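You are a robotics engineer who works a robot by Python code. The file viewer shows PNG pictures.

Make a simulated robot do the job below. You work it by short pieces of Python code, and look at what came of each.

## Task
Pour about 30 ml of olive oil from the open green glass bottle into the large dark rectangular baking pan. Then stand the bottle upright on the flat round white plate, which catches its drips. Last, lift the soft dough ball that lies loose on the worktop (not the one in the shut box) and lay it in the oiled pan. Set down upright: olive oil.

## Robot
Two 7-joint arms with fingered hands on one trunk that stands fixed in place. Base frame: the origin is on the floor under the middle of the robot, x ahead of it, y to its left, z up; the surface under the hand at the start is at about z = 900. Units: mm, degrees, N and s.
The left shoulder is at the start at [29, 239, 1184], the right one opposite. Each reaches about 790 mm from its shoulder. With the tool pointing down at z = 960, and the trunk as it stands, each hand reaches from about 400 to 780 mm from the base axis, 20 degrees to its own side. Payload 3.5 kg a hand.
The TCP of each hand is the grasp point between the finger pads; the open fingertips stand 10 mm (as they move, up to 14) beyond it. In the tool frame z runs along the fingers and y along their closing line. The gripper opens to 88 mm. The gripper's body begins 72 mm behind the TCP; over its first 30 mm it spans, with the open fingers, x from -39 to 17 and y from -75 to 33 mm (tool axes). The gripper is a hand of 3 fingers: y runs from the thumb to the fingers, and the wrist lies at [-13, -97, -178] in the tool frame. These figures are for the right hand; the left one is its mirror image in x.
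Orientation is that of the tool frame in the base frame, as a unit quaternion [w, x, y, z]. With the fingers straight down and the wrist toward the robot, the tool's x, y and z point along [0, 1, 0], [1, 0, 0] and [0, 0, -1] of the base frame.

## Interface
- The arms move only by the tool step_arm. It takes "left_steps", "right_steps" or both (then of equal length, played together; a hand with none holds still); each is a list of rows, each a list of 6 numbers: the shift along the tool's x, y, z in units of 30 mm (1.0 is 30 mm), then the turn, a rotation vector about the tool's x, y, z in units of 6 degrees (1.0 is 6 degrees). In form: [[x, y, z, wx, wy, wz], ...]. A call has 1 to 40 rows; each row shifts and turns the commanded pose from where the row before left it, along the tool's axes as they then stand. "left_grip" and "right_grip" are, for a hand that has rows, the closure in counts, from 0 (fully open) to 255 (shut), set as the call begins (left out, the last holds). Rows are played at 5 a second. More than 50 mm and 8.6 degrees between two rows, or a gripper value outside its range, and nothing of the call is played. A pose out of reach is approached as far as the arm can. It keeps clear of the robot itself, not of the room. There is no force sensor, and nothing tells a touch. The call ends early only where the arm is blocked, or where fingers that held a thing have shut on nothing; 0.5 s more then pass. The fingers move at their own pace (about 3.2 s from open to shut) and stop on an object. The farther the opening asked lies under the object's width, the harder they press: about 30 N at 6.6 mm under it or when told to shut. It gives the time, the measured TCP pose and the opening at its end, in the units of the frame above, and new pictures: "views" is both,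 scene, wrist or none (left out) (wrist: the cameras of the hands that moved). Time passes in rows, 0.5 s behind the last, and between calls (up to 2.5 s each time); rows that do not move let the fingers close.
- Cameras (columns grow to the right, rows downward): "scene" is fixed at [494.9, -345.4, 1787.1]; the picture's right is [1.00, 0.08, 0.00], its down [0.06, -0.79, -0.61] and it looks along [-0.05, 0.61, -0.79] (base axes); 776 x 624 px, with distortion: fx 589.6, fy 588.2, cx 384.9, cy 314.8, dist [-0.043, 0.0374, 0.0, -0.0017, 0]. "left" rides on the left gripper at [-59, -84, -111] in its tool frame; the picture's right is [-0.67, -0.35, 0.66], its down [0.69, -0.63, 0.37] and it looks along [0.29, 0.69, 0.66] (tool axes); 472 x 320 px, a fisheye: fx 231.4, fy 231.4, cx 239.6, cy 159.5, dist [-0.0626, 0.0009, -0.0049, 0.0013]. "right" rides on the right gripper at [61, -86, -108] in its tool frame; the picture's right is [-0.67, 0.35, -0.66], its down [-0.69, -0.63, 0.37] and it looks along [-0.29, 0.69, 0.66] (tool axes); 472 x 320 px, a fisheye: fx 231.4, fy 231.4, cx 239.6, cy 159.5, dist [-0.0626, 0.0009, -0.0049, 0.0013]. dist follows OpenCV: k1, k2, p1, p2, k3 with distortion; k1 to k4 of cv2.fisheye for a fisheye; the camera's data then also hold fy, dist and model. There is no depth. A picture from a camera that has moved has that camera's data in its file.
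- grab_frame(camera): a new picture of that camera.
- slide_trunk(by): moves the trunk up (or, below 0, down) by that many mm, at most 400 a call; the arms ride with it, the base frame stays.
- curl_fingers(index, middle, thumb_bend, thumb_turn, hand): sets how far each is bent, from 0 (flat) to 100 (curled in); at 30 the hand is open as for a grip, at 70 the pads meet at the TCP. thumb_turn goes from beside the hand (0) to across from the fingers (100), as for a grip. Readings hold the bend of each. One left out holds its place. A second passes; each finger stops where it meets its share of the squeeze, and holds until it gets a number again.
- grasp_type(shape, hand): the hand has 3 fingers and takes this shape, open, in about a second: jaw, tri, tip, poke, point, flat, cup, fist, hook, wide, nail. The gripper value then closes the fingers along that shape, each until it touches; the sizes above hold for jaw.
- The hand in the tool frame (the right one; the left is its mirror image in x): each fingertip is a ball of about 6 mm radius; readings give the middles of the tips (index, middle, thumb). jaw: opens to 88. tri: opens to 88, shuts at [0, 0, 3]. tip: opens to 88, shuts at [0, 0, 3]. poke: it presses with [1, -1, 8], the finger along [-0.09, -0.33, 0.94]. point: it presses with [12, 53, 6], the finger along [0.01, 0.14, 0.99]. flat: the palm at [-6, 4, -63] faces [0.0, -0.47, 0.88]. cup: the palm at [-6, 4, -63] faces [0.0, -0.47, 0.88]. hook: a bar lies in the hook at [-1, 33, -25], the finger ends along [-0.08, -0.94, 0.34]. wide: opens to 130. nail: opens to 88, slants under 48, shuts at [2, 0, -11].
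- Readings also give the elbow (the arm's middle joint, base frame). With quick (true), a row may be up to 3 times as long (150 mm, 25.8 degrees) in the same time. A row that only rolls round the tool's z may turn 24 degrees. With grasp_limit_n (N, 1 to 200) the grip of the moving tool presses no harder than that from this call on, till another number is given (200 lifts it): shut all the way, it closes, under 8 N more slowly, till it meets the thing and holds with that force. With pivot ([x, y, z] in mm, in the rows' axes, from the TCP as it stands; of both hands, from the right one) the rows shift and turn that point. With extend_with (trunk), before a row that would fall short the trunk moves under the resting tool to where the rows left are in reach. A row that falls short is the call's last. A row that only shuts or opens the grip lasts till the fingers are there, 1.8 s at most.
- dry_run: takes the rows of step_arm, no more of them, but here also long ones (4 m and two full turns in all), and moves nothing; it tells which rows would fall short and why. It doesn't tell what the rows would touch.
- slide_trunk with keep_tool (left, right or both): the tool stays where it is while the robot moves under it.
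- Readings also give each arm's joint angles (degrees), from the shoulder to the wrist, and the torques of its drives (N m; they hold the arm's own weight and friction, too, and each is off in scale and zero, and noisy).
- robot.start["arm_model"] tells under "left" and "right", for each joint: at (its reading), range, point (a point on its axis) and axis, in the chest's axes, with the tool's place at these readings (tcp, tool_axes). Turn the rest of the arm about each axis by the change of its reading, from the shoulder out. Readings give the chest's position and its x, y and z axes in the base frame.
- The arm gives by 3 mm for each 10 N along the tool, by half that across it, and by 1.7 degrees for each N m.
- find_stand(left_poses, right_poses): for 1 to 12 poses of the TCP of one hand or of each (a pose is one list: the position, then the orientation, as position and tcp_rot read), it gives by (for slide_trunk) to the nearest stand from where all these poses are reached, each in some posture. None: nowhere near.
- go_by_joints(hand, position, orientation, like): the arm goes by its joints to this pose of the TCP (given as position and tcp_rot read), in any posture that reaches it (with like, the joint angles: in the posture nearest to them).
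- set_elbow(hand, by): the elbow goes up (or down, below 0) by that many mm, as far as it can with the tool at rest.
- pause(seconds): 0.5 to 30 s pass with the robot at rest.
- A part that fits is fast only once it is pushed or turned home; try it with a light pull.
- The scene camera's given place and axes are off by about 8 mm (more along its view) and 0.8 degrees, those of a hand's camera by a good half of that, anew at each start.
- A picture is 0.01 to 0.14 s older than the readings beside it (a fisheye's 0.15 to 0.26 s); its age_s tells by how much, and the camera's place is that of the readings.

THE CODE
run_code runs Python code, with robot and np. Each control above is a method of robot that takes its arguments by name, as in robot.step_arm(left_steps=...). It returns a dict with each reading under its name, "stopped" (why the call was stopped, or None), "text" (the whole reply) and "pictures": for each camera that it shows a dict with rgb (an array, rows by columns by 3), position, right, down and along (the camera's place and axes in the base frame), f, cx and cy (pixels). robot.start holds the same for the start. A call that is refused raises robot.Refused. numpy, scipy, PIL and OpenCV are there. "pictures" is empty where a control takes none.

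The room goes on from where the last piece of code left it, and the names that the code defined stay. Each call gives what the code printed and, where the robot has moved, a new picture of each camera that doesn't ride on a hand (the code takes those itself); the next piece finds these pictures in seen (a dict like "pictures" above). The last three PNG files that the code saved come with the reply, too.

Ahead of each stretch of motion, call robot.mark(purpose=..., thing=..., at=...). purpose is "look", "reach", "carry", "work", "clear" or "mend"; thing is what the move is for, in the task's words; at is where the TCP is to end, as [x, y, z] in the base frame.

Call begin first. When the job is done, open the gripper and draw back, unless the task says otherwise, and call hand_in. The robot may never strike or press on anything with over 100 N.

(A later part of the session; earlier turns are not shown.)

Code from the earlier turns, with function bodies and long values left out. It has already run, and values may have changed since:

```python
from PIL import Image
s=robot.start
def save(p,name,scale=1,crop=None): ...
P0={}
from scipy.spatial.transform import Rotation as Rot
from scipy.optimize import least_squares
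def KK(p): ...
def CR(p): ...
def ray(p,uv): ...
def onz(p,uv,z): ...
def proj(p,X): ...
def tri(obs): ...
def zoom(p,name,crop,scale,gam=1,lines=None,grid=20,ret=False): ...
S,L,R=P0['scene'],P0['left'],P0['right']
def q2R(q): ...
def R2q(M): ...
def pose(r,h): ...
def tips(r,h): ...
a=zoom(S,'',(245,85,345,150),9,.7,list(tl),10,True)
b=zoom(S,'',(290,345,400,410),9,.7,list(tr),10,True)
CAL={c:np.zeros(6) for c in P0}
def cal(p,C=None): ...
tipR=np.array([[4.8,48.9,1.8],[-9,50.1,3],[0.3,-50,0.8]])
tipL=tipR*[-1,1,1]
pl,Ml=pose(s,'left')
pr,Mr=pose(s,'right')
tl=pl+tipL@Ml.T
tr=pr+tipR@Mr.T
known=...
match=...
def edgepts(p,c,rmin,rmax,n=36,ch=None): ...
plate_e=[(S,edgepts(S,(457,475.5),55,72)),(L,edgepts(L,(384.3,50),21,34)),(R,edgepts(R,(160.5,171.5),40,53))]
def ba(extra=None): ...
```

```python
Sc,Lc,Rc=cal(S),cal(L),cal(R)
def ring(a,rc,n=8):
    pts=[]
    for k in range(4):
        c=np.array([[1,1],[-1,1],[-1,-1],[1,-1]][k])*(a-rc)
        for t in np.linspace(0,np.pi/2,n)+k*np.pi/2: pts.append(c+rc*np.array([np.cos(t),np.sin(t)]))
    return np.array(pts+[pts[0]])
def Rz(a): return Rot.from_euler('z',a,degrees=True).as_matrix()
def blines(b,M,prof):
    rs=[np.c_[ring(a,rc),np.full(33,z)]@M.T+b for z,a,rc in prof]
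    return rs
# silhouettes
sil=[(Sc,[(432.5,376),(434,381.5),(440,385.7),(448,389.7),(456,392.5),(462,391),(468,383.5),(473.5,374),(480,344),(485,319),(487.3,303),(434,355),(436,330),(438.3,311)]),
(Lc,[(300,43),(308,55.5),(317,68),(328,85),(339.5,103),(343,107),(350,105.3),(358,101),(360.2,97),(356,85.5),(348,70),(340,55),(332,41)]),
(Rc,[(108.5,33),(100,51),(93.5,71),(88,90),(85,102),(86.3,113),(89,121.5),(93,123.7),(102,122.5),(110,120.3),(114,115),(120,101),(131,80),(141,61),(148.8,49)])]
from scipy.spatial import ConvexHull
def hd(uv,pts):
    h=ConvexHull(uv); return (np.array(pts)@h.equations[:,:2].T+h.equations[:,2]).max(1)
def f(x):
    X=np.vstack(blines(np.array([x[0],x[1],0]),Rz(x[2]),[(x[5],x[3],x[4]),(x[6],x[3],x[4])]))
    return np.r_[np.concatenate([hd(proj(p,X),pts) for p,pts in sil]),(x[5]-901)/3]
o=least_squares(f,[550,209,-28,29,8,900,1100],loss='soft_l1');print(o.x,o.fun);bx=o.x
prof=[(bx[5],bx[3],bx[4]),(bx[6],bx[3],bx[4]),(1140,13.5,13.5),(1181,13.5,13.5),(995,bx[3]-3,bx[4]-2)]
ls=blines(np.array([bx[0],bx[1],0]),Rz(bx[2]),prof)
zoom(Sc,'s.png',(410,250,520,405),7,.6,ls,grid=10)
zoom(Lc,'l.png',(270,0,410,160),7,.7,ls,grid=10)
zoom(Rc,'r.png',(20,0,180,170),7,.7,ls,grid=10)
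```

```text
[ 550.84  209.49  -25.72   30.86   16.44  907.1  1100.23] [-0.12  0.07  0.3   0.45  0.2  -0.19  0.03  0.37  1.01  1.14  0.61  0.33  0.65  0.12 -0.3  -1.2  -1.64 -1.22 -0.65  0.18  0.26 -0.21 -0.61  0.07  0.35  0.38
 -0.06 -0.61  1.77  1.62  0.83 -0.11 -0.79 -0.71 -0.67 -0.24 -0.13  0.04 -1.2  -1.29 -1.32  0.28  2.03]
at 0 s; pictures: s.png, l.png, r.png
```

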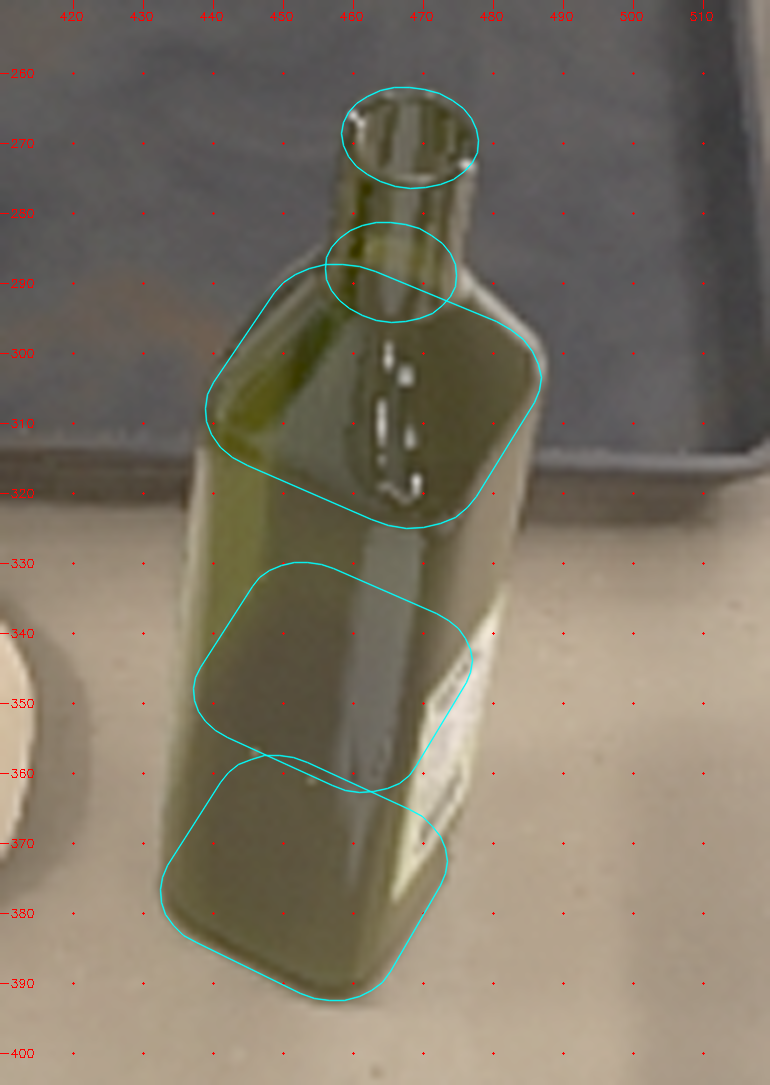

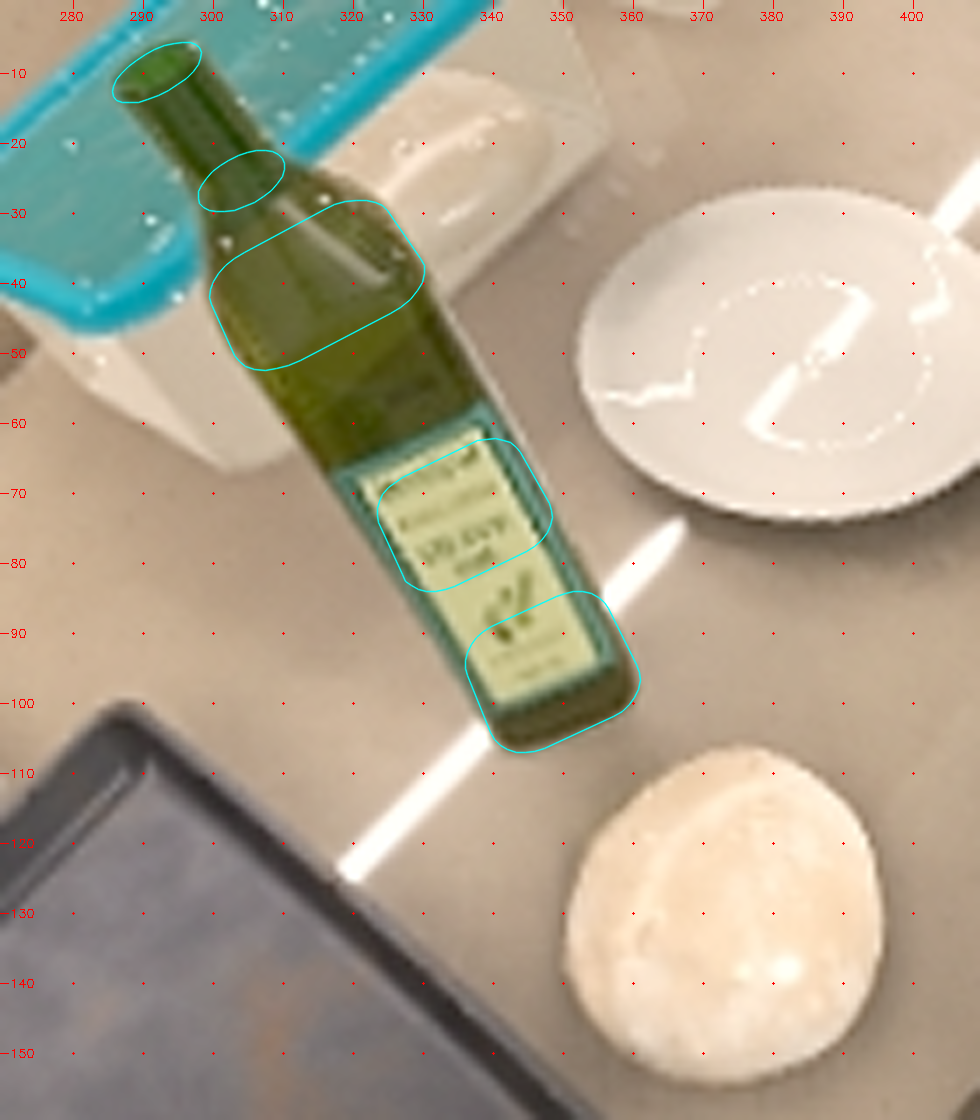

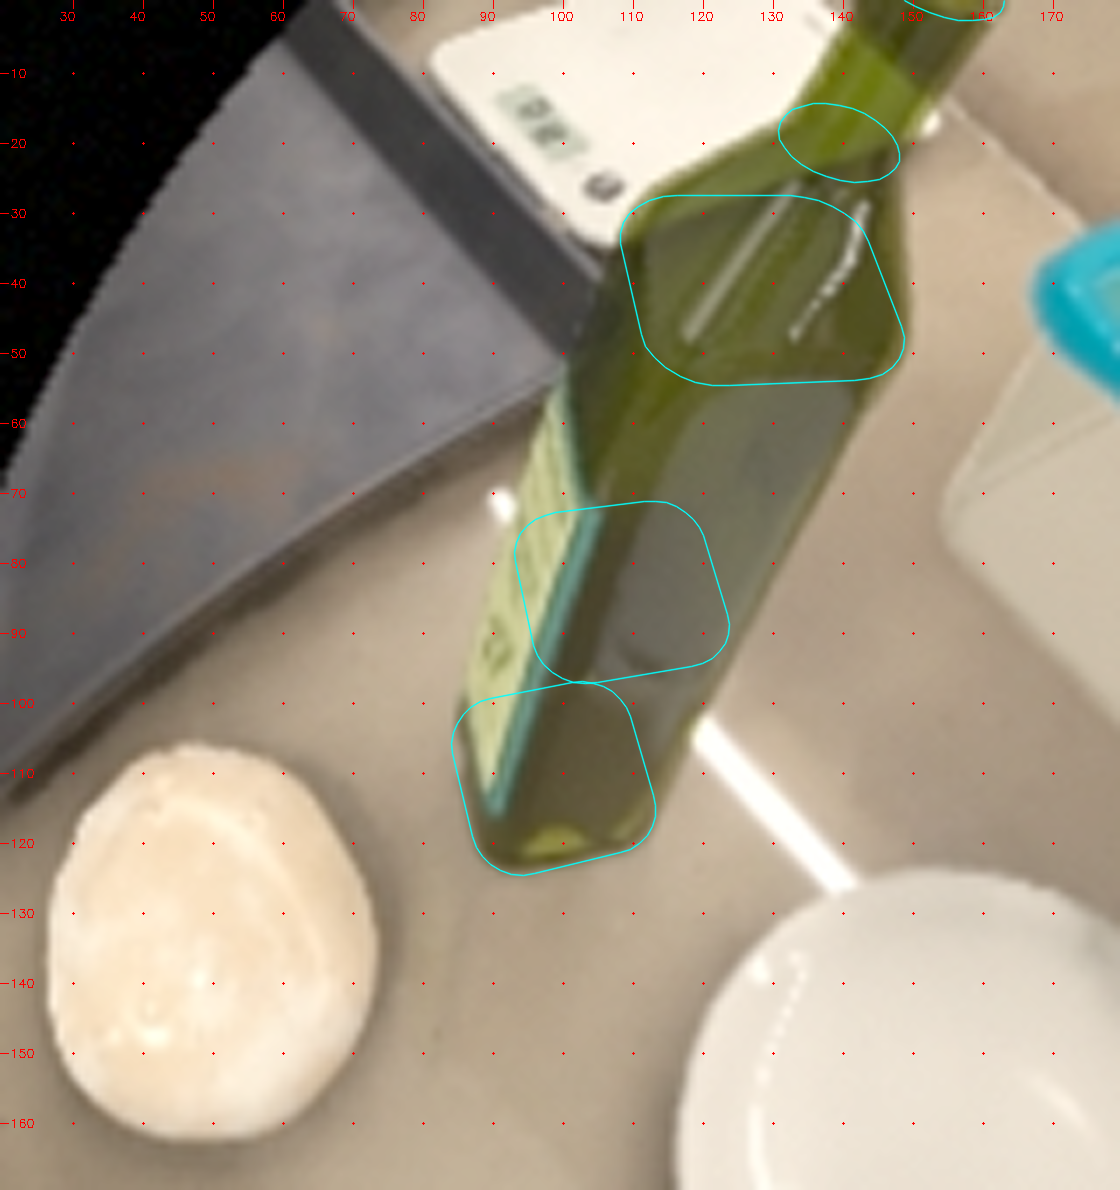

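```python
def avg(c,n=6):
    fr=[robot.grab_frame(camera=c) for _ in range(n)]
    p=dict(fr[-1]['pictures'][c]); A=np.array([f['pictures'][c]['rgb'] for f in fr],float)
    p['rgb']=A.mean(0); p['cam']=c; p['t']=fr[-1].get('t'); p['sd']=A.std(0).mean(); return p
A0={c:avg(c,8) for c in P0}; print([(p['t'],p['sd']) for p in A0.values()])
eL=edgepts(L,(373,130.5),17,29,ch=A0['left']['rgb'][...,0]); eR=edgepts(R,(49.5,134.5),18,33,ch=A0['right']['rgb'][...,0])
eS=edgepts(S,(386.5,355),22,34,ch=A0['scene']['rgb'][...,0]); eS=eS[[0,1,2,3,4,5,6,12,13,14,15,22,23,24,25,26,27,28,29,30,31,32,33,34,35]]
def dome(x):
    th,ph=np.meshgrid(np.linspace(0,2*np.pi,49),np.linspace(0,np.pi/2,10))
    P=np.stack([x[3]*np.cos(ph)*np.cos(th),x[4]*np.cos(ph)*np.sin(th),x[5]*np.sin(ph)],-1)@Rz(x[6]).T+x[:3]
    return P
def f(x):
    X=dome(x).reshape(-1,3)
    return np.concatenate([hd(proj(p,X),e) for p,e in [(Sc,eS),(Lc,eL),(Rc,eR)]])
o=least_squares(f,[432,241,905,50,52,35,0],loss='soft_l1');print(o.x,np.std(o.fun),np.sqrt(np.diag(np.linalg.inv(o.jac.T@o.jac)))*.5);dx=o.x
ls=list(dome(dx)[::2])
Image.fromarray(np.hstack([zoom(cal(A0['scene']),'',(350,315,430,395),6,1.5,ls,10,True),zoom(cal(A0['left']),'',(333,90,413,170),6,1.5,ls,10,True),zoom(cal(A0['right']),'',(10,95,90,175),6,1.5,ls,10,True)])).save('d.png')
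Image.fromarray(np.hstack([zoom(cal(A0['scene']),'',(350,315,430,395),6,2,None,0,True),zoom(cal(A0['left']),'',(333,90,413,170),6,2.5,None,0,True),zoom(cal(A0['right']),'',(10,95,90,175),6,2.5,None,0,True)])).save('d2.png')
def stretch(p,lo,hi):
    q=dict(p);q['rgb']=np.clip((p['rgb'].astype(float)-lo)/(hi-lo),0,1)*255;return q
Image.fromarray(np.hstack([zoom(stretch(cal(A0['scene']),0,90),'',(420,270,500,400),7,1,None,10,True),zoom(stretch(cal(A0['right']),0,120),'',(75,0,165,130),7,1,None,10,True)])).save('b.png')
print('pan rim', onz(Sc,[(359,313),(524,318),(509,174),(372,170)],931))
print('counter edge', onz(Sc,[(290,610),(330,370),(385,50)],901))
# cabinet lower edge
for z in (1350,1400,1450,1500): print(z,onz(Sc,[(543,0),(652,620)],z).round(),onz(Lc,[(125,5),(55,135)],z).round())
```

```text
[(None, np.float64(0.6898317980767479)), (None, np.float64(3.674075152034919)), (None, np.float64(4.483649790706951))]
[429.99 240.9  906.33  52.84  57.16  44.2    0.24] 0.4979254209518042 [0.2  0.22 0.74 0.26 0.31 2.16 2.  ]
pan rim [[375.28 315.66 931.  ]
 [677.54 325.24 931.  ]
 [670.36 737.09 931.  ]
 [359.9  730.53 931.  ]]
counter edge [[ 332.79 -186.46  901.  ]
 [ 333.79  207.13  901.  ]
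 [ 340.8  1329.44  901.  ]]
1350 [[ 660.  655. 1350.]
 [ 656. -256. 1350.]] [[ 112.  353. 1350.]
 [ 112.  293. 1350.]]
1400 [[ 640.  540. 1400.]
 [ 637. -266. 1400.]] [[ 617.  386. 1400.]
 [ 616.  689. 1400.]]
1450 [[ 621.  426. 1450.]
 [ 618. -277. 1450.]] [[1122.  418. 1450.]
 [1120. 1086. 1450.]]
1500 [[ 601.  311. 1500.]
 [ 599. -287. 1500.]] [[1626.  451. 1500.]
 [1624. 1482. 1500.]]
at 0 s; pictures: d.png, d2.png, b.png
```

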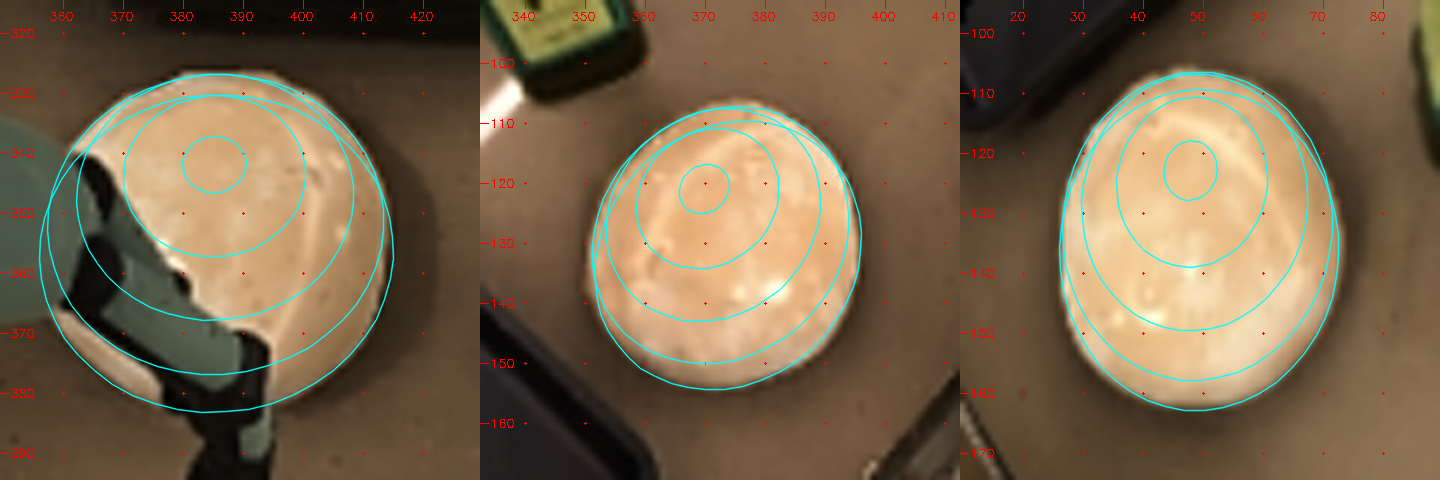

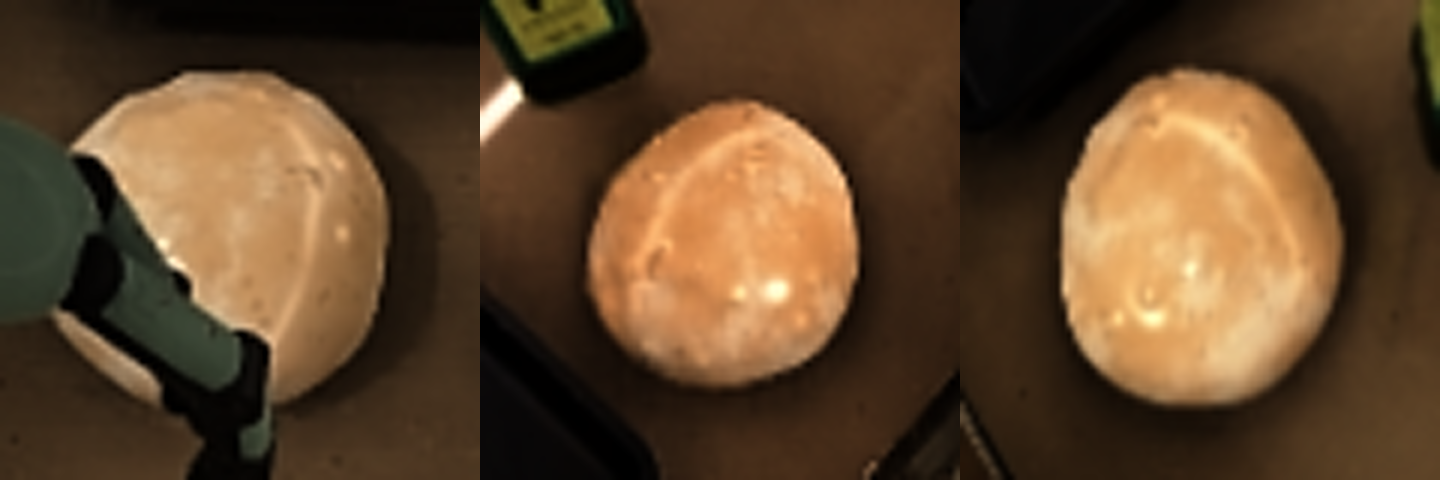

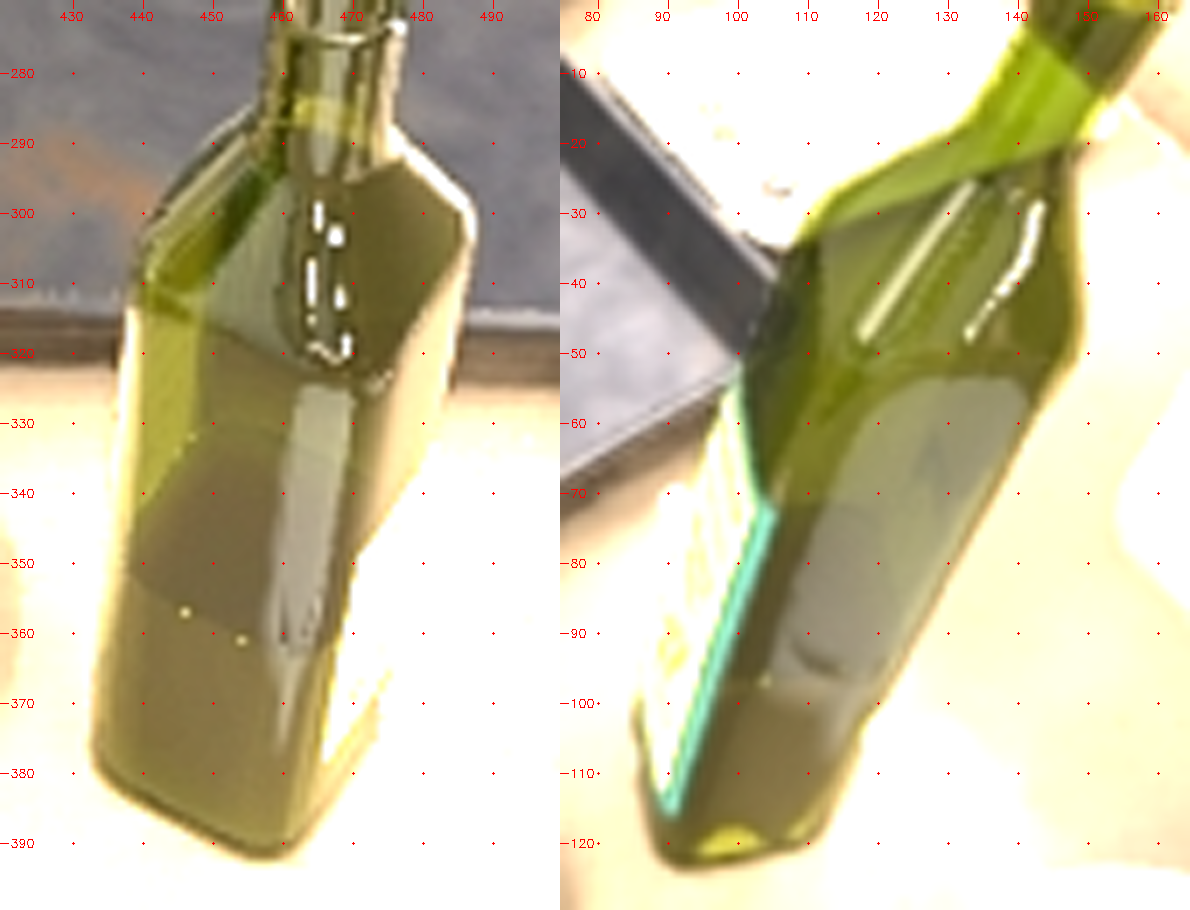

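```python
def rv(ax,deg): 
    ax=np.array(ax,float); return Rot.from_rotvec(ax/np.linalg.norm(ax)*np.radians(deg)).as_matrix()
def yawv(a): return np.array([np.cos(np.radians(a)),np.sin(np.radians(a)),0])
def sideR(psi,pitch):
    z=yawv(psi);x=np.array([0,0,-1.]);y=np.cross(z,x)
    return rv(y,pitch)@np.c_[x,y,z]
def rows(path,p,M):
    out=[]
    for q,N in path:
        out.append([float(v) for v in np.r_[M.T@(q-p)/30,np.degrees(Rot.from_matrix(M.T@N).as_rotvec())/6]]);p,M=q,N
    return out
def slerp(A,B,t): return A@Rot.from_rotvec(Rot.from_matrix(A.T@B).as_rotvec()*t).as_matrix()
def sm(t): t=np.clip(t,0,1); return t*t*(3-2*t)
def bez(P,t):
    P=[np.array(p,float) for p in P]
    while len(P)>1: P=[a*(1-t)+b*t for a,b in zip(P[:-1],P[1:])]
    return P[0]
AM=s['arm_model']['left']
def fk(q,r=s,AM=AM):
    T=np.eye(4);pts=[]
    for i in range(7):
        pt=np.array(AM['point'][i]);pts.append(T[:3,:3]@pt+T[:3,3])
        M=rv(AM['axis'][i],q[i]-AM['at'][i]);E=np.eye(4);E[:3,:3]=M;E[:3,3]=pt-M@pt;T=T@E
    C=np.array(r['chest axes']).T;c=np.array(r['chest position'])
    return c+C@(T[:3,:3]@AM['tcp']+T[:3,3]),C@T[:3,:3]@np.array(AM['tool_axes']).T,c+np.array(pts)@C.T
lim=np.array(AM['range'])
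def ik(p,M,q0,r=s,w=.02):
    def f(q):
        a,B,_=fk(q,r);return np.r_[a-p,np.degrees(Rot.from_matrix(M.T@B).as_rotvec())*3,w*(q-q0)]
    o=least_squares(f,np.clip(q0,lim[:,0]+2.1,lim[:,1]-2.1),bounds=(lim[:,0]+2,lim[:,1]-2));return o.x,np.linalg.norm(o.fun[:6])
B0=np.array([550.8,209.4,901.]);PSI=-27.;PITCH=6
Mg=sideR(PSI,PITCH);pg=B0+[0,0,113]+yawv(PSI)*0
print(Mg)
pre=pg-Mg[:,2]*75
path=[(bez([pl,pl+[20,-40,-110],pre-Mg[:,2]*90+[0,0,30],pre],sm(t)),slerp(Ml,Mg,sm(t*1.08))) for t in np.linspace(0,1,13)[1:]]
path+=[(pg,Mg),(pg+[0,0,60],Mg)]
def pourpose(th,alpha,beta,mouth):
    M0=sideR(alpha-beta,PITCH);T=rv(yawv(alpha),th)
    return np.array(mouth)-T@[0,0,167],T@M0
for th,m in [(0,(520,420,1240)),(30,(520,500,1200)),(60,(520,520,1110)),(88,(520,520,1005)),(95,(520,520,1005)),(60,(520,520,1110)),(30,(520,500,1200)),(0,(520,420,1240))]: path.append(pourpose(th,28,37,m))
path+=[(np.array([550,220,1075.]),sideR(-32,PITCH)),(np.array([558,23,1065.]),sideR(-55,PITCH)),(np.array([558,23,1020.]),sideR(-55,PITCH))]
q=np.array(s['left_joint angles'])
for p,M in path:
    q,e=ik(p,M,q);pts=fk(q)[2];print(p.round(),q.round(),round(e,1),'elb',pts[3].round(),'wr',pts[5].round())
print(robot.dry_run(left_steps=rows(path,pl,Ml))['text'])
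```

```text
[[-0.09  0.45  0.89]
 [ 0.05  0.89 -0.45]
 [-0.99  0.   -0.1 ]]
[ 279.  413. 1249.] [ -40.   90.   95.  121.  146. -117.   69.] 0.0 elb [  -8.  536. 1233.] wr [ 178.  430. 1425.]
[ 283.  406. 1232.] [ -38.   86.   91.  125.  140. -110.   70.] 0.0 elb [ -18.  537. 1214.] wr [ 173.  431. 1400.]
[ 293.  394. 1206.] [ -35.   80.   85.  131.  132. -100.   74.] 0.0 elb [ -31.  536. 1185.] wr [ 168.  428. 1362.]
[ 309.  376. 1176.] [-31.  74.  76. 139. 119. -89.  81.] 0.0 elb [ -41.  532. 1149.] wr [ 166.  419. 1313.]
[ 331.  354. 1144.] [-64.  77.  81. 142.  96. -49.  82.] 11.0 elb [ -86.  517. 1226.] wr [ 180.  414. 1264.]
[ 358.  330. 1112.] [-64.  83.  66. 142.  63. -32. 109.] 25.7 elb [ -57.  526. 1232.] wr [ 203.  405. 1208.]
[ 389.  305. 1084.] [-64.  96.  51. 142.   9. -37. 170.] 29.4 elb [   3.  533. 1251.] wr [ 223.  377. 1150.]
[ 419.  283. 1061.] [-11.  66.  -0. 142.   8. -51. 154.] 30.0 elb [  16.  516. 1056.] wr [ 240.  338. 1080.]
[ 445.  266. 1044.] [ -4.  24.  -1. 142.   9. -60. 124.] 8.5 elb [ 21. 361. 902.] wr [ 249.  279. 1056.]
[ 466.  253. 1031.] [ -2.  15.  -4. 139.  -1. -59. 127.] 0.0 elb [ 31. 316. 886.] wr [ 264.  252. 1042.]
[ 480.  246. 1024.] [ -0.  11.  -6. 135.  -7. -56. 128.] 0.0 elb [ 38. 297. 882.] wr [ 277.  240. 1030.]
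[ 484.  243. 1022.] [  0.  11.  -6. 134.  -8. -55. 129.] 0.0 elb [ 41. 295. 881.] wr [ 282.  238. 1028.]
[ 551.  209. 1014.] [ 12.   6.  -8. 120. -14. -53. 130.] 0.0 elb [103. 266. 883.] wr [ 348.  204. 1020.]
[ 551.  209. 1074.] [ 19.   6.  -5. 126.  -4. -66. 126.] 0.0 elb [139. 261. 892.] wr [ 348.  204. 1080.]
[ 520.  420. 1073.] [ 12.  18.  18. 125.   5. -64. 127.] 0.0 elb [106. 338. 899.] wr [ 329.  352. 1079.]
[ 481.  574. 1055.] [ -5.  46.  26. 112.  14. -45. 113.] 0.0 elb [ 24. 468. 980.] wr [ 293.  500. 1075.]
[ 452.  648. 1026.] [-14.  56.  25. 101.   1. -31. 100.] 0.0 elb [  -8.  498. 1028.] wr [ 270.  562. 1055.]
[442. 667. 999.] [-15.  58.  21.  98. -17. -28.  91.] 0.0 elb [ -12.  501. 1033.] wr [ 267.  569. 1029.]
[ 442.  667. 1020.] [-17.  62.  21. 100. -16. -32.  88.] 0.0 elb [ -13.  512. 1055.] wr [ 269.  565. 1049.]
[ 452.  648. 1026.] [-14.  57.  25. 101.   0. -31. 101.] 0.0 elb [  -9.  499. 1029.] wr [ 270.  562. 1055.]
[ 481.  574. 1055.] [ -5.  47.  26. 112.  13. -45. 114.] 0.0 elb [ 22. 470. 983.] wr [ 293.  500. 1075.]
[ 520.  420. 1073.] [ 12.  19.  17. 125.   5. -65. 129.] 0.0 elb [104. 344. 901.] wr [ 329.  352. 1079.]
[ 550.  220. 1075.] [ 18.  13.  -3. 126.   6. -64. 125.] 0.0 elb [138. 299. 897.] wr [ 348.  232. 1081.]
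[ 558.   23. 1065.] [ 28.   6. -20. 114.   7. -56. 121.] 0.0 elb [182. 249. 908.] wr [ 376.  113. 1071.]
[ 558.   23. 1020.] [ 23.   7. -22. 110.   0. -47. 121.] 0.0 elb [160. 254. 899.] wr [ 376.  113. 1026.]
left hand would fall short: row 5, 6, 7, 8, 9, 10, 11, 12, 13, 14, 15 (row 5: joint 4 at its end (1 is at the shoulder); short by 15.0 mm and 5.0 degrees; another posture of the arm reaches the last pose; with extend_with the robot looks for a place from which the rows are in reach)
left fingertips at the last pose, as now bent (base frame): [[598.0, 49.0, 1026.0], [599.0, 50.0, 1012.0], [516.0, -7.0, 1021.0]]
at 0 s; pictures: scene
```

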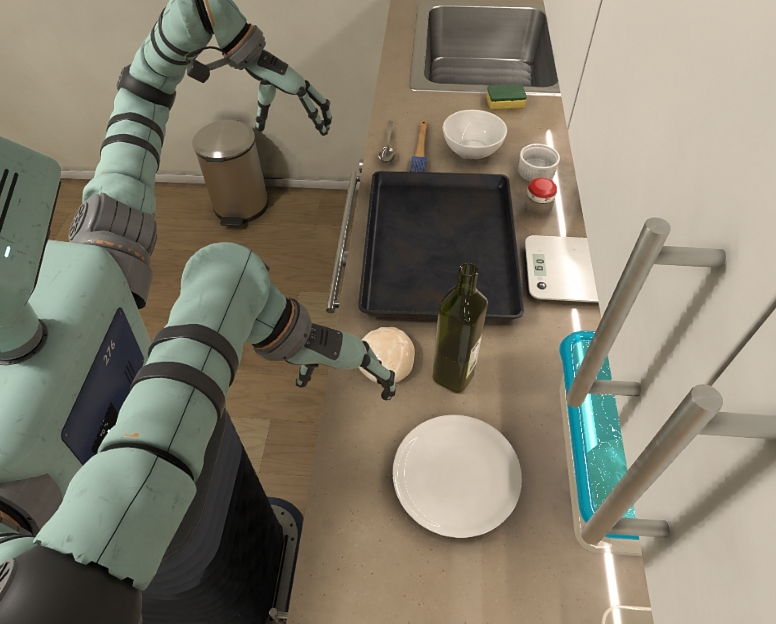

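```python
W=np.array([13,-97,-178.]);sh=np.array([29,239,1184.])
def reach_path(c1,c2,n,lead=1.08):
    return [(bez([pl,c1,c2,pre],sm(t)),slerp(Ml,Mg,sm(t*lead))) for t in np.linspace(0,1,n+1)[1:]]
rest=path[12:]
for c1,c2 in [([380,440,1190],[440,300,1050]),([400,450,1190],[450,330,1060])]:
    rp=reach_path(c1,c2,20)
    print([int(np.linalg.norm(p+M@W-sh)) for p,M in rp])
    print(robot.dry_run(left_steps=rows(rp+rest,pl,Ml))['text'])
q=np.array(s['left_joint angles'])
for p,M in rp+rest:
    q,e=ik(p,M,q);pts=fk(q)[2];print(p.round(),q.round(),round(e,1),'elb',pts[3].round(),'wr',pts[5].round())
```

```text
[348, 347, 344, 339, 332, 320, 306, 290, 273, 258, 248, 244, 246, 254, 264, 275, 285, 292, 295, 296]
left hand would fall short: row 13, 14 (row 13: joint 4, 7 at its end (1 is at the shoulder); short by 17.0 mm and 5.0 degrees; another posture of the arm reaches the last pose; with extend_with the robot looks for a place from which the rows are in reach)
left fingertips at the last pose, as now bent (base frame): [[598.0, 49.0, 1026.0], [599.0, 50.0, 1012.0], [516.0, -7.0, 1021.0]]
[348, 348, 347, 344, 339, 331, 319, 306, 291, 276, 265, 259, 258, 262, 269, 278, 286, 292, 295, 296]
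every row is in reach
left fingertips at the last pose, as now bent (base frame): [[598.0, 49.0, 1026.0], [599.0, 50.0, 1012.0], [516.0, -7.0, 1021.0]]
[ 280.  417. 1254.] [ -40.   91.   95.  119.  147. -119.   68.] 0.0 elb [  -4.  535. 1238.] wr [ 182.  431. 1431.]
[ 288.  418. 1250.] [ -39.   91.   93.  119.  144. -116.   67.] 0.0 elb [  -5.  536. 1234.] wr [ 185.  436. 1425.]
[ 299.  420. 1243.] [ -38.   89.   90.  119.  140. -110.   66.] 0.0 elb [  -7.  537. 1227.] wr [ 191.  443. 1413.]
[ 313.  422. 1233.] [ -37.   88.   86.  120.  135. -104.   66.] 0.0 elb [  -9.  538. 1218.] wr [ 198.  450. 1398.]
[ 330.  421. 1221.] [-35.  86.  81. 121. 129. -96.  67.] 0.0 elb [ -12.  538. 1207.] wr [ 205.  456. 1377.]
[ 347.  418. 1206.] [-34.  84.  75. 123. 122. -88.  69.] 0.0 elb [ -15.  539. 1195.] wr [ 212.  458. 1351.]
[ 365.  412. 1188.] [-32.  82.  69. 126. 113. -79.  73.] 0.0 elb [ -18.  538. 1181.] wr [ 219.  457. 1322.]
[ 382.  403. 1169.] [-30.  79.  62. 129. 103. -70.  79.] 0.0 elb [ -19.  538. 1166.] wr [ 225.  449. 1289.]
[ 399.  390. 1149.] [-27.  77.  53. 133.  90. -62.  89.] 0.0 elb [ -17.  537. 1147.] wr [ 231.  437. 1253.]
[ 414.  375. 1128.] [-21.  73.  42. 136.  75. -60. 101.] 0.0 elb [  -8.  533. 1117.] wr [ 237.  419. 1216.]
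[ 428.  358. 1108.] [-13.  66.  30. 139.  61. -62. 112.] 0.0 elb [   7.  521. 1071.] wr [ 242.  397. 1180.]
[ 440.  339. 1089.] [ -6.  56.  20. 141.  48. -65. 118.] 0.0 elb [  23.  496. 1017.] wr [ 248.  373. 1146.]
[ 450.  320. 1072.] [ -3.  45.  13. 142.  36. -67. 122.] 0.0 elb [ 34. 459. 969.] wr [ 254.  346. 1116.]
[ 459.  302. 1058.] [ -1.  35.   7. 141.  25. -66. 124.] 0.0 elb [ 39. 418. 934.] wr [ 260.  320. 1089.]
[ 467.  286. 1046.] [ -0.  27.   2. 140.  14. -63. 125.] 0.0 elb [ 40. 379. 910.] wr [ 265.  295. 1067.]
[ 473.  271. 1037.] [ -0.  21.  -1. 138.   5. -60. 127.] 0.0 elb [ 40. 346. 895.] wr [ 271.  274. 1051.]
[ 478.  259. 1030.] [  0.  16.  -4. 136.  -1. -58. 128.] 0.0 elb [ 40. 321. 887.] wr [ 275.  257. 1039.]
[ 481.  251. 1025.] [  0.  13.  -5. 135.  -6. -56. 129.] 0.0 elb [ 40. 306. 883.] wr [ 279.  245. 1032.]
[ 484.  245. 1023.] [  0.  12.  -6. 134.  -7. -56. 130.] 0.0 elb [ 41. 300. 882.] wr [ 281.  240. 1029.]
[ 484.  243. 1022.] [  1.  12.  -6. 134.  -8. -56. 130.] 0.0 elb [ 42. 298. 882.] wr [ 282.  238. 1028.]
[ 551.  209. 1014.] [ 12.   7.  -8. 120. -14. -54. 131.] 0.0 elb [104. 269. 883.] wr [ 348.  204. 1020.]
[ 551.  209. 1074.] [ 19.   6.  -5. 126.  -4. -67. 127.] 0.0 elb [139. 264. 892.] wr [ 348.  204. 1080.]
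[ 520.  420. 1073.] [ 12.  19.  17. 125.   5. -64. 128.] 0.0 elb [105. 341. 900.] wr [ 329.  352. 1079.]
[ 481.  574. 1055.] [ -5.  47.  26. 112.  14. -45. 113.] 0.0 elb [ 23. 469. 982.] wr [ 293.  500. 1075.]
[ 452.  648. 1026.] [-14.  57.  25. 101.   0. -31. 101.] 0.0 elb [  -9.  499. 1030.] wr [ 270.  562. 1055.]
[442. 667. 999.] [-15.  58.  21.  98. -18. -28.  92.] 0.0 elb [ -12.  502. 1035.] wr [ 267.  569. 1029.]
[ 442.  667. 1020.] [-18.  63.  21. 100. -16. -32.  89.] 0.0 elb [ -14.  513. 1057.] wr [ 269.  565. 1049.]
[ 452.  648. 1026.] [-14.  57.  25. 101.  -0. -31. 102.] 0.0 elb [  -9.  500. 1030.] wr [ 270.  562. 1055.]
[ 481.  574. 1055.] [ -5.  48.  25. 112.  13. -45. 115.] 0.0 elb [ 22. 472. 985.] wr [ 293.  500. 1075.]
[ 520.  420. 1073.] [ 11.  20.  16. 125.   5. -65. 130.] 0.0 elb [103. 346. 901.] wr [ 329.  352. 1079.]
[ 550.  220. 1075.] [ 18.  13.  -4. 126.   6. -65. 126.] 0.0 elb [138. 301. 897.] wr [ 348.  232. 1081.]
[ 558.   23. 1065.] [ 28.   7. -21. 114.   6. -56. 122.] 0.0 elb [183. 251. 909.] wr [ 376.  113. 1071.]
[ 558.   23. 1020.] [ 23.   7. -23. 110.   0. -47. 122.] 0.0 elb [161. 256. 899.] wr [ 376.  113. 1026.]
at 0 s; pictures: scene
```

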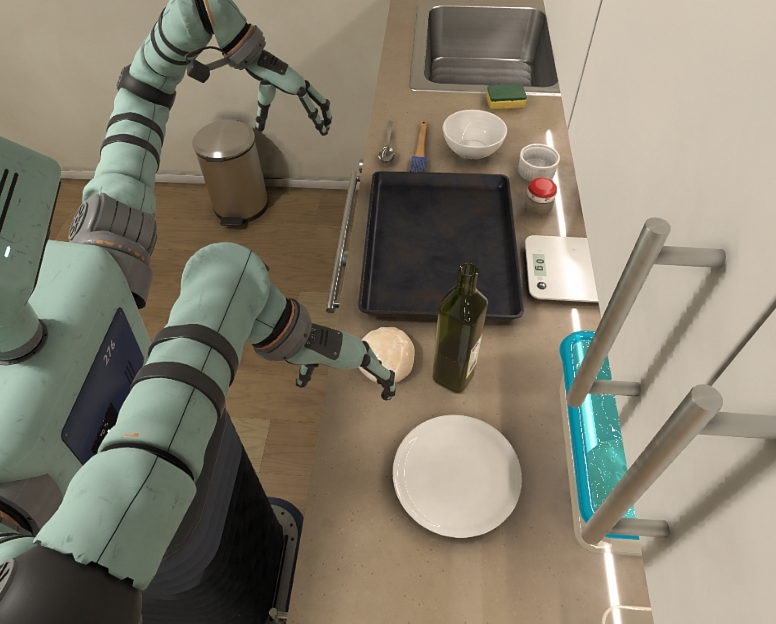

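```python
CMD={'p':pl.copy(),'M':Ml.copy()}
def show(r,h='left'):
    print('t',r['t'],'stopped',r['stopped'],'pos',r[h+'_position'],'w',r[h+'_grip_width'],'bend',r[h+'_bend'],'\n tips',r[h+'_fingertips'],'\n q',r[h+'_joint angles'],'tq',r[h+'_joint torques'],'elb',r[h+'_elbow'],'chest',r['chest position'])
    p,M=pose(r,h);print(' err',p-CMD['p'],np.degrees(Rot.from_matrix(M@CMD['M'].T).as_rotvec()))
def go(path,quiet=False,**kw):
    global last
    rw=rows(path,CMD['p'],CMD['M']);a=np.array(rw)
    assert np.linalg.norm(a[:,:3],axis=1).max()*30<50 and np.linalg.norm(a[:,3:],axis=1).max()*6<8.6,(np.linalg.norm(a[:,:3],axis=1).max()*30,np.linalg.norm(a[:,3:],axis=1).max()*6)
    last=robot.step_arm(left_steps=rw,**kw);CMD['p'],CMD['M']=path[-1][0].copy(),path[-1][1].copy()
    if not quiet: show(last)
    return last
def dry(path): print(robot.dry_run(left_steps=rows(path,CMD['p'],CMD['M']))['text'])
rp=reach_path([420,460,1190],[460,340,1065],22)
t=robot.dry_run(left_steps=rows(rp+rest,pl,Ml))['text'];print(t)
assert t.startswith('every')
robot.mark(purpose='reach',thing='olive oil bottle',at=[float(v) for v in pg])
go(rp)
A1={c:avg(c,8) for c in P0};r1=last
ls=blines(np.array([bx[0],bx[1],0]),Rz(PSI),prof)
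zoom(cal(A1['left']),'l.png',(0,0,472,320),3,.7,ls)
zoom(cal(A1['right']),'r.png',(0,0,236,260),3,.7)
```

```text
every row is in reach
left fingertips at the last pose, as now bent (base frame): [[598.0, 49.0, 1026.0], [599.0, 50.0, 1012.0], [516.0, -7.0, 1021.0]]
t 5.4 stopped None pos [482.4, 241.8, 1022.6] w 87.6 bend [30.0, 30.0, 30.0, 97.0] 
 tips [[-4.8, 48.8, 1.3], [9.8, 49.9, 3.3], [0.1, -50.7, 0.0]] 
 q [1.9, 21.9, -11.4, 135.0, -10.1, -62.1, 144.0] tq [6.81, 2.97, 2.76, 4.54, -0.3, 0.2, -0.04] elb [52.0, 347.4, 895.9] chest [3.9, 1.0, 1181.7]
 err [-1.94 -1.46  0.76] [0.2 0.2 0.2]
at 5 s; pictures: scene, l.png, r.png
```

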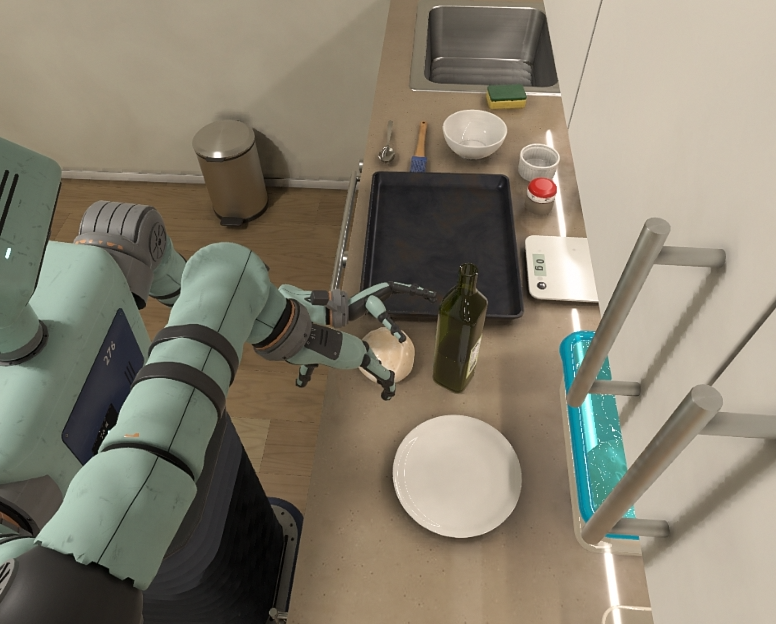

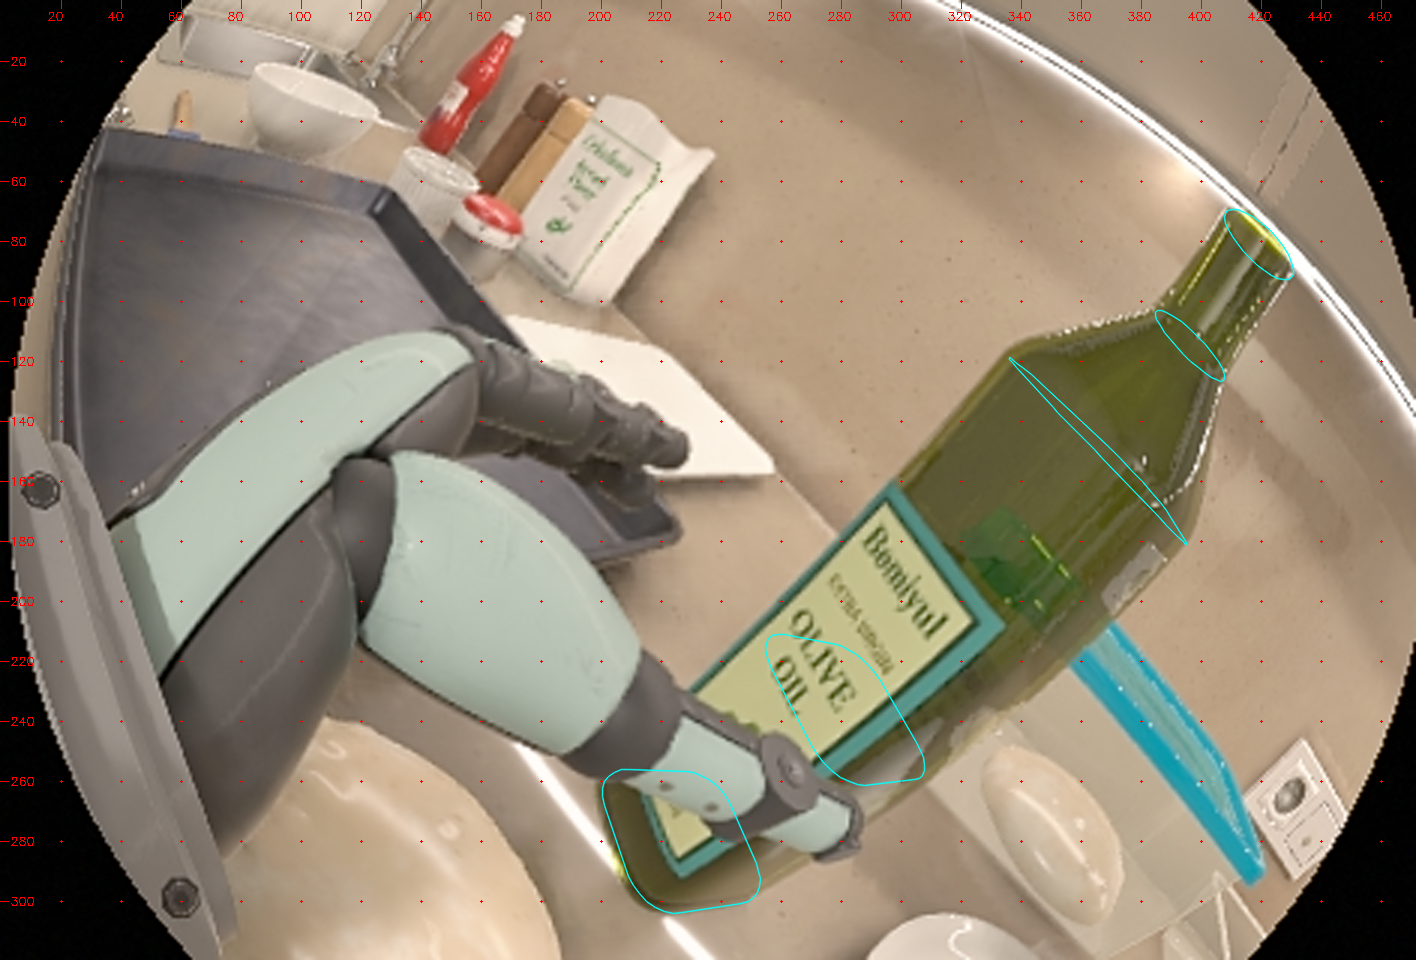

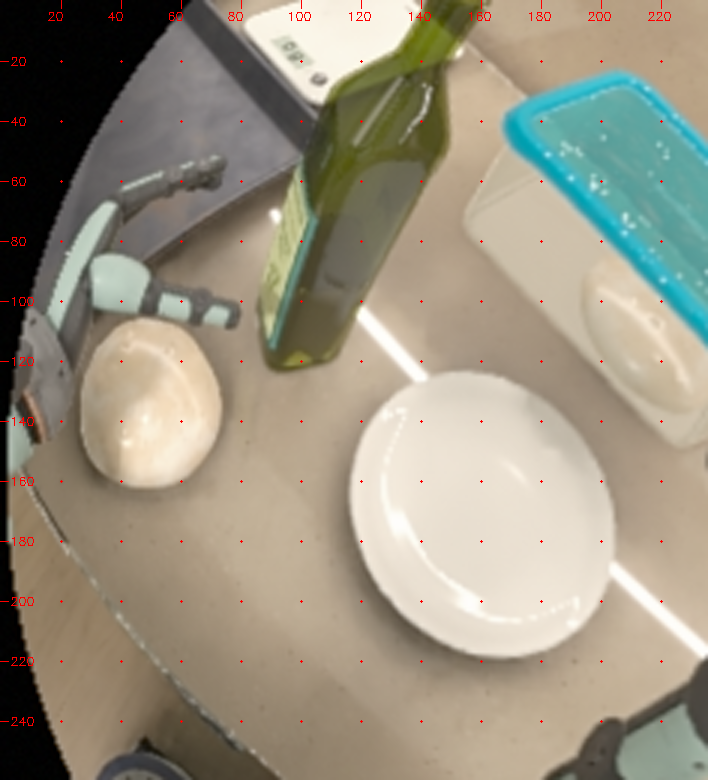

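```python
A1['left']=avg('left',24)
L1=A1['left'];L1c=cal(L1)
zoom(stretch(L1c,0,170),'l.png',(280,60,440,230),7,.8,None,10)
zoom(stretch(L1c,0,170),'l2.png',(190,150,380,315),7,.8,None,10)
zoom(stretch(cal(A1['scene']),0,130),'s.png',(370,255,500,400),7,1,list(tips(r1,'left')),10)
print(L1c['position'],L1['position'])
```

```text
[ 361.25  215.75 1090.9 ] [ 351.9  215.2 1092.4]
at 5 s; pictures: l.png, l2.png, s.png
```

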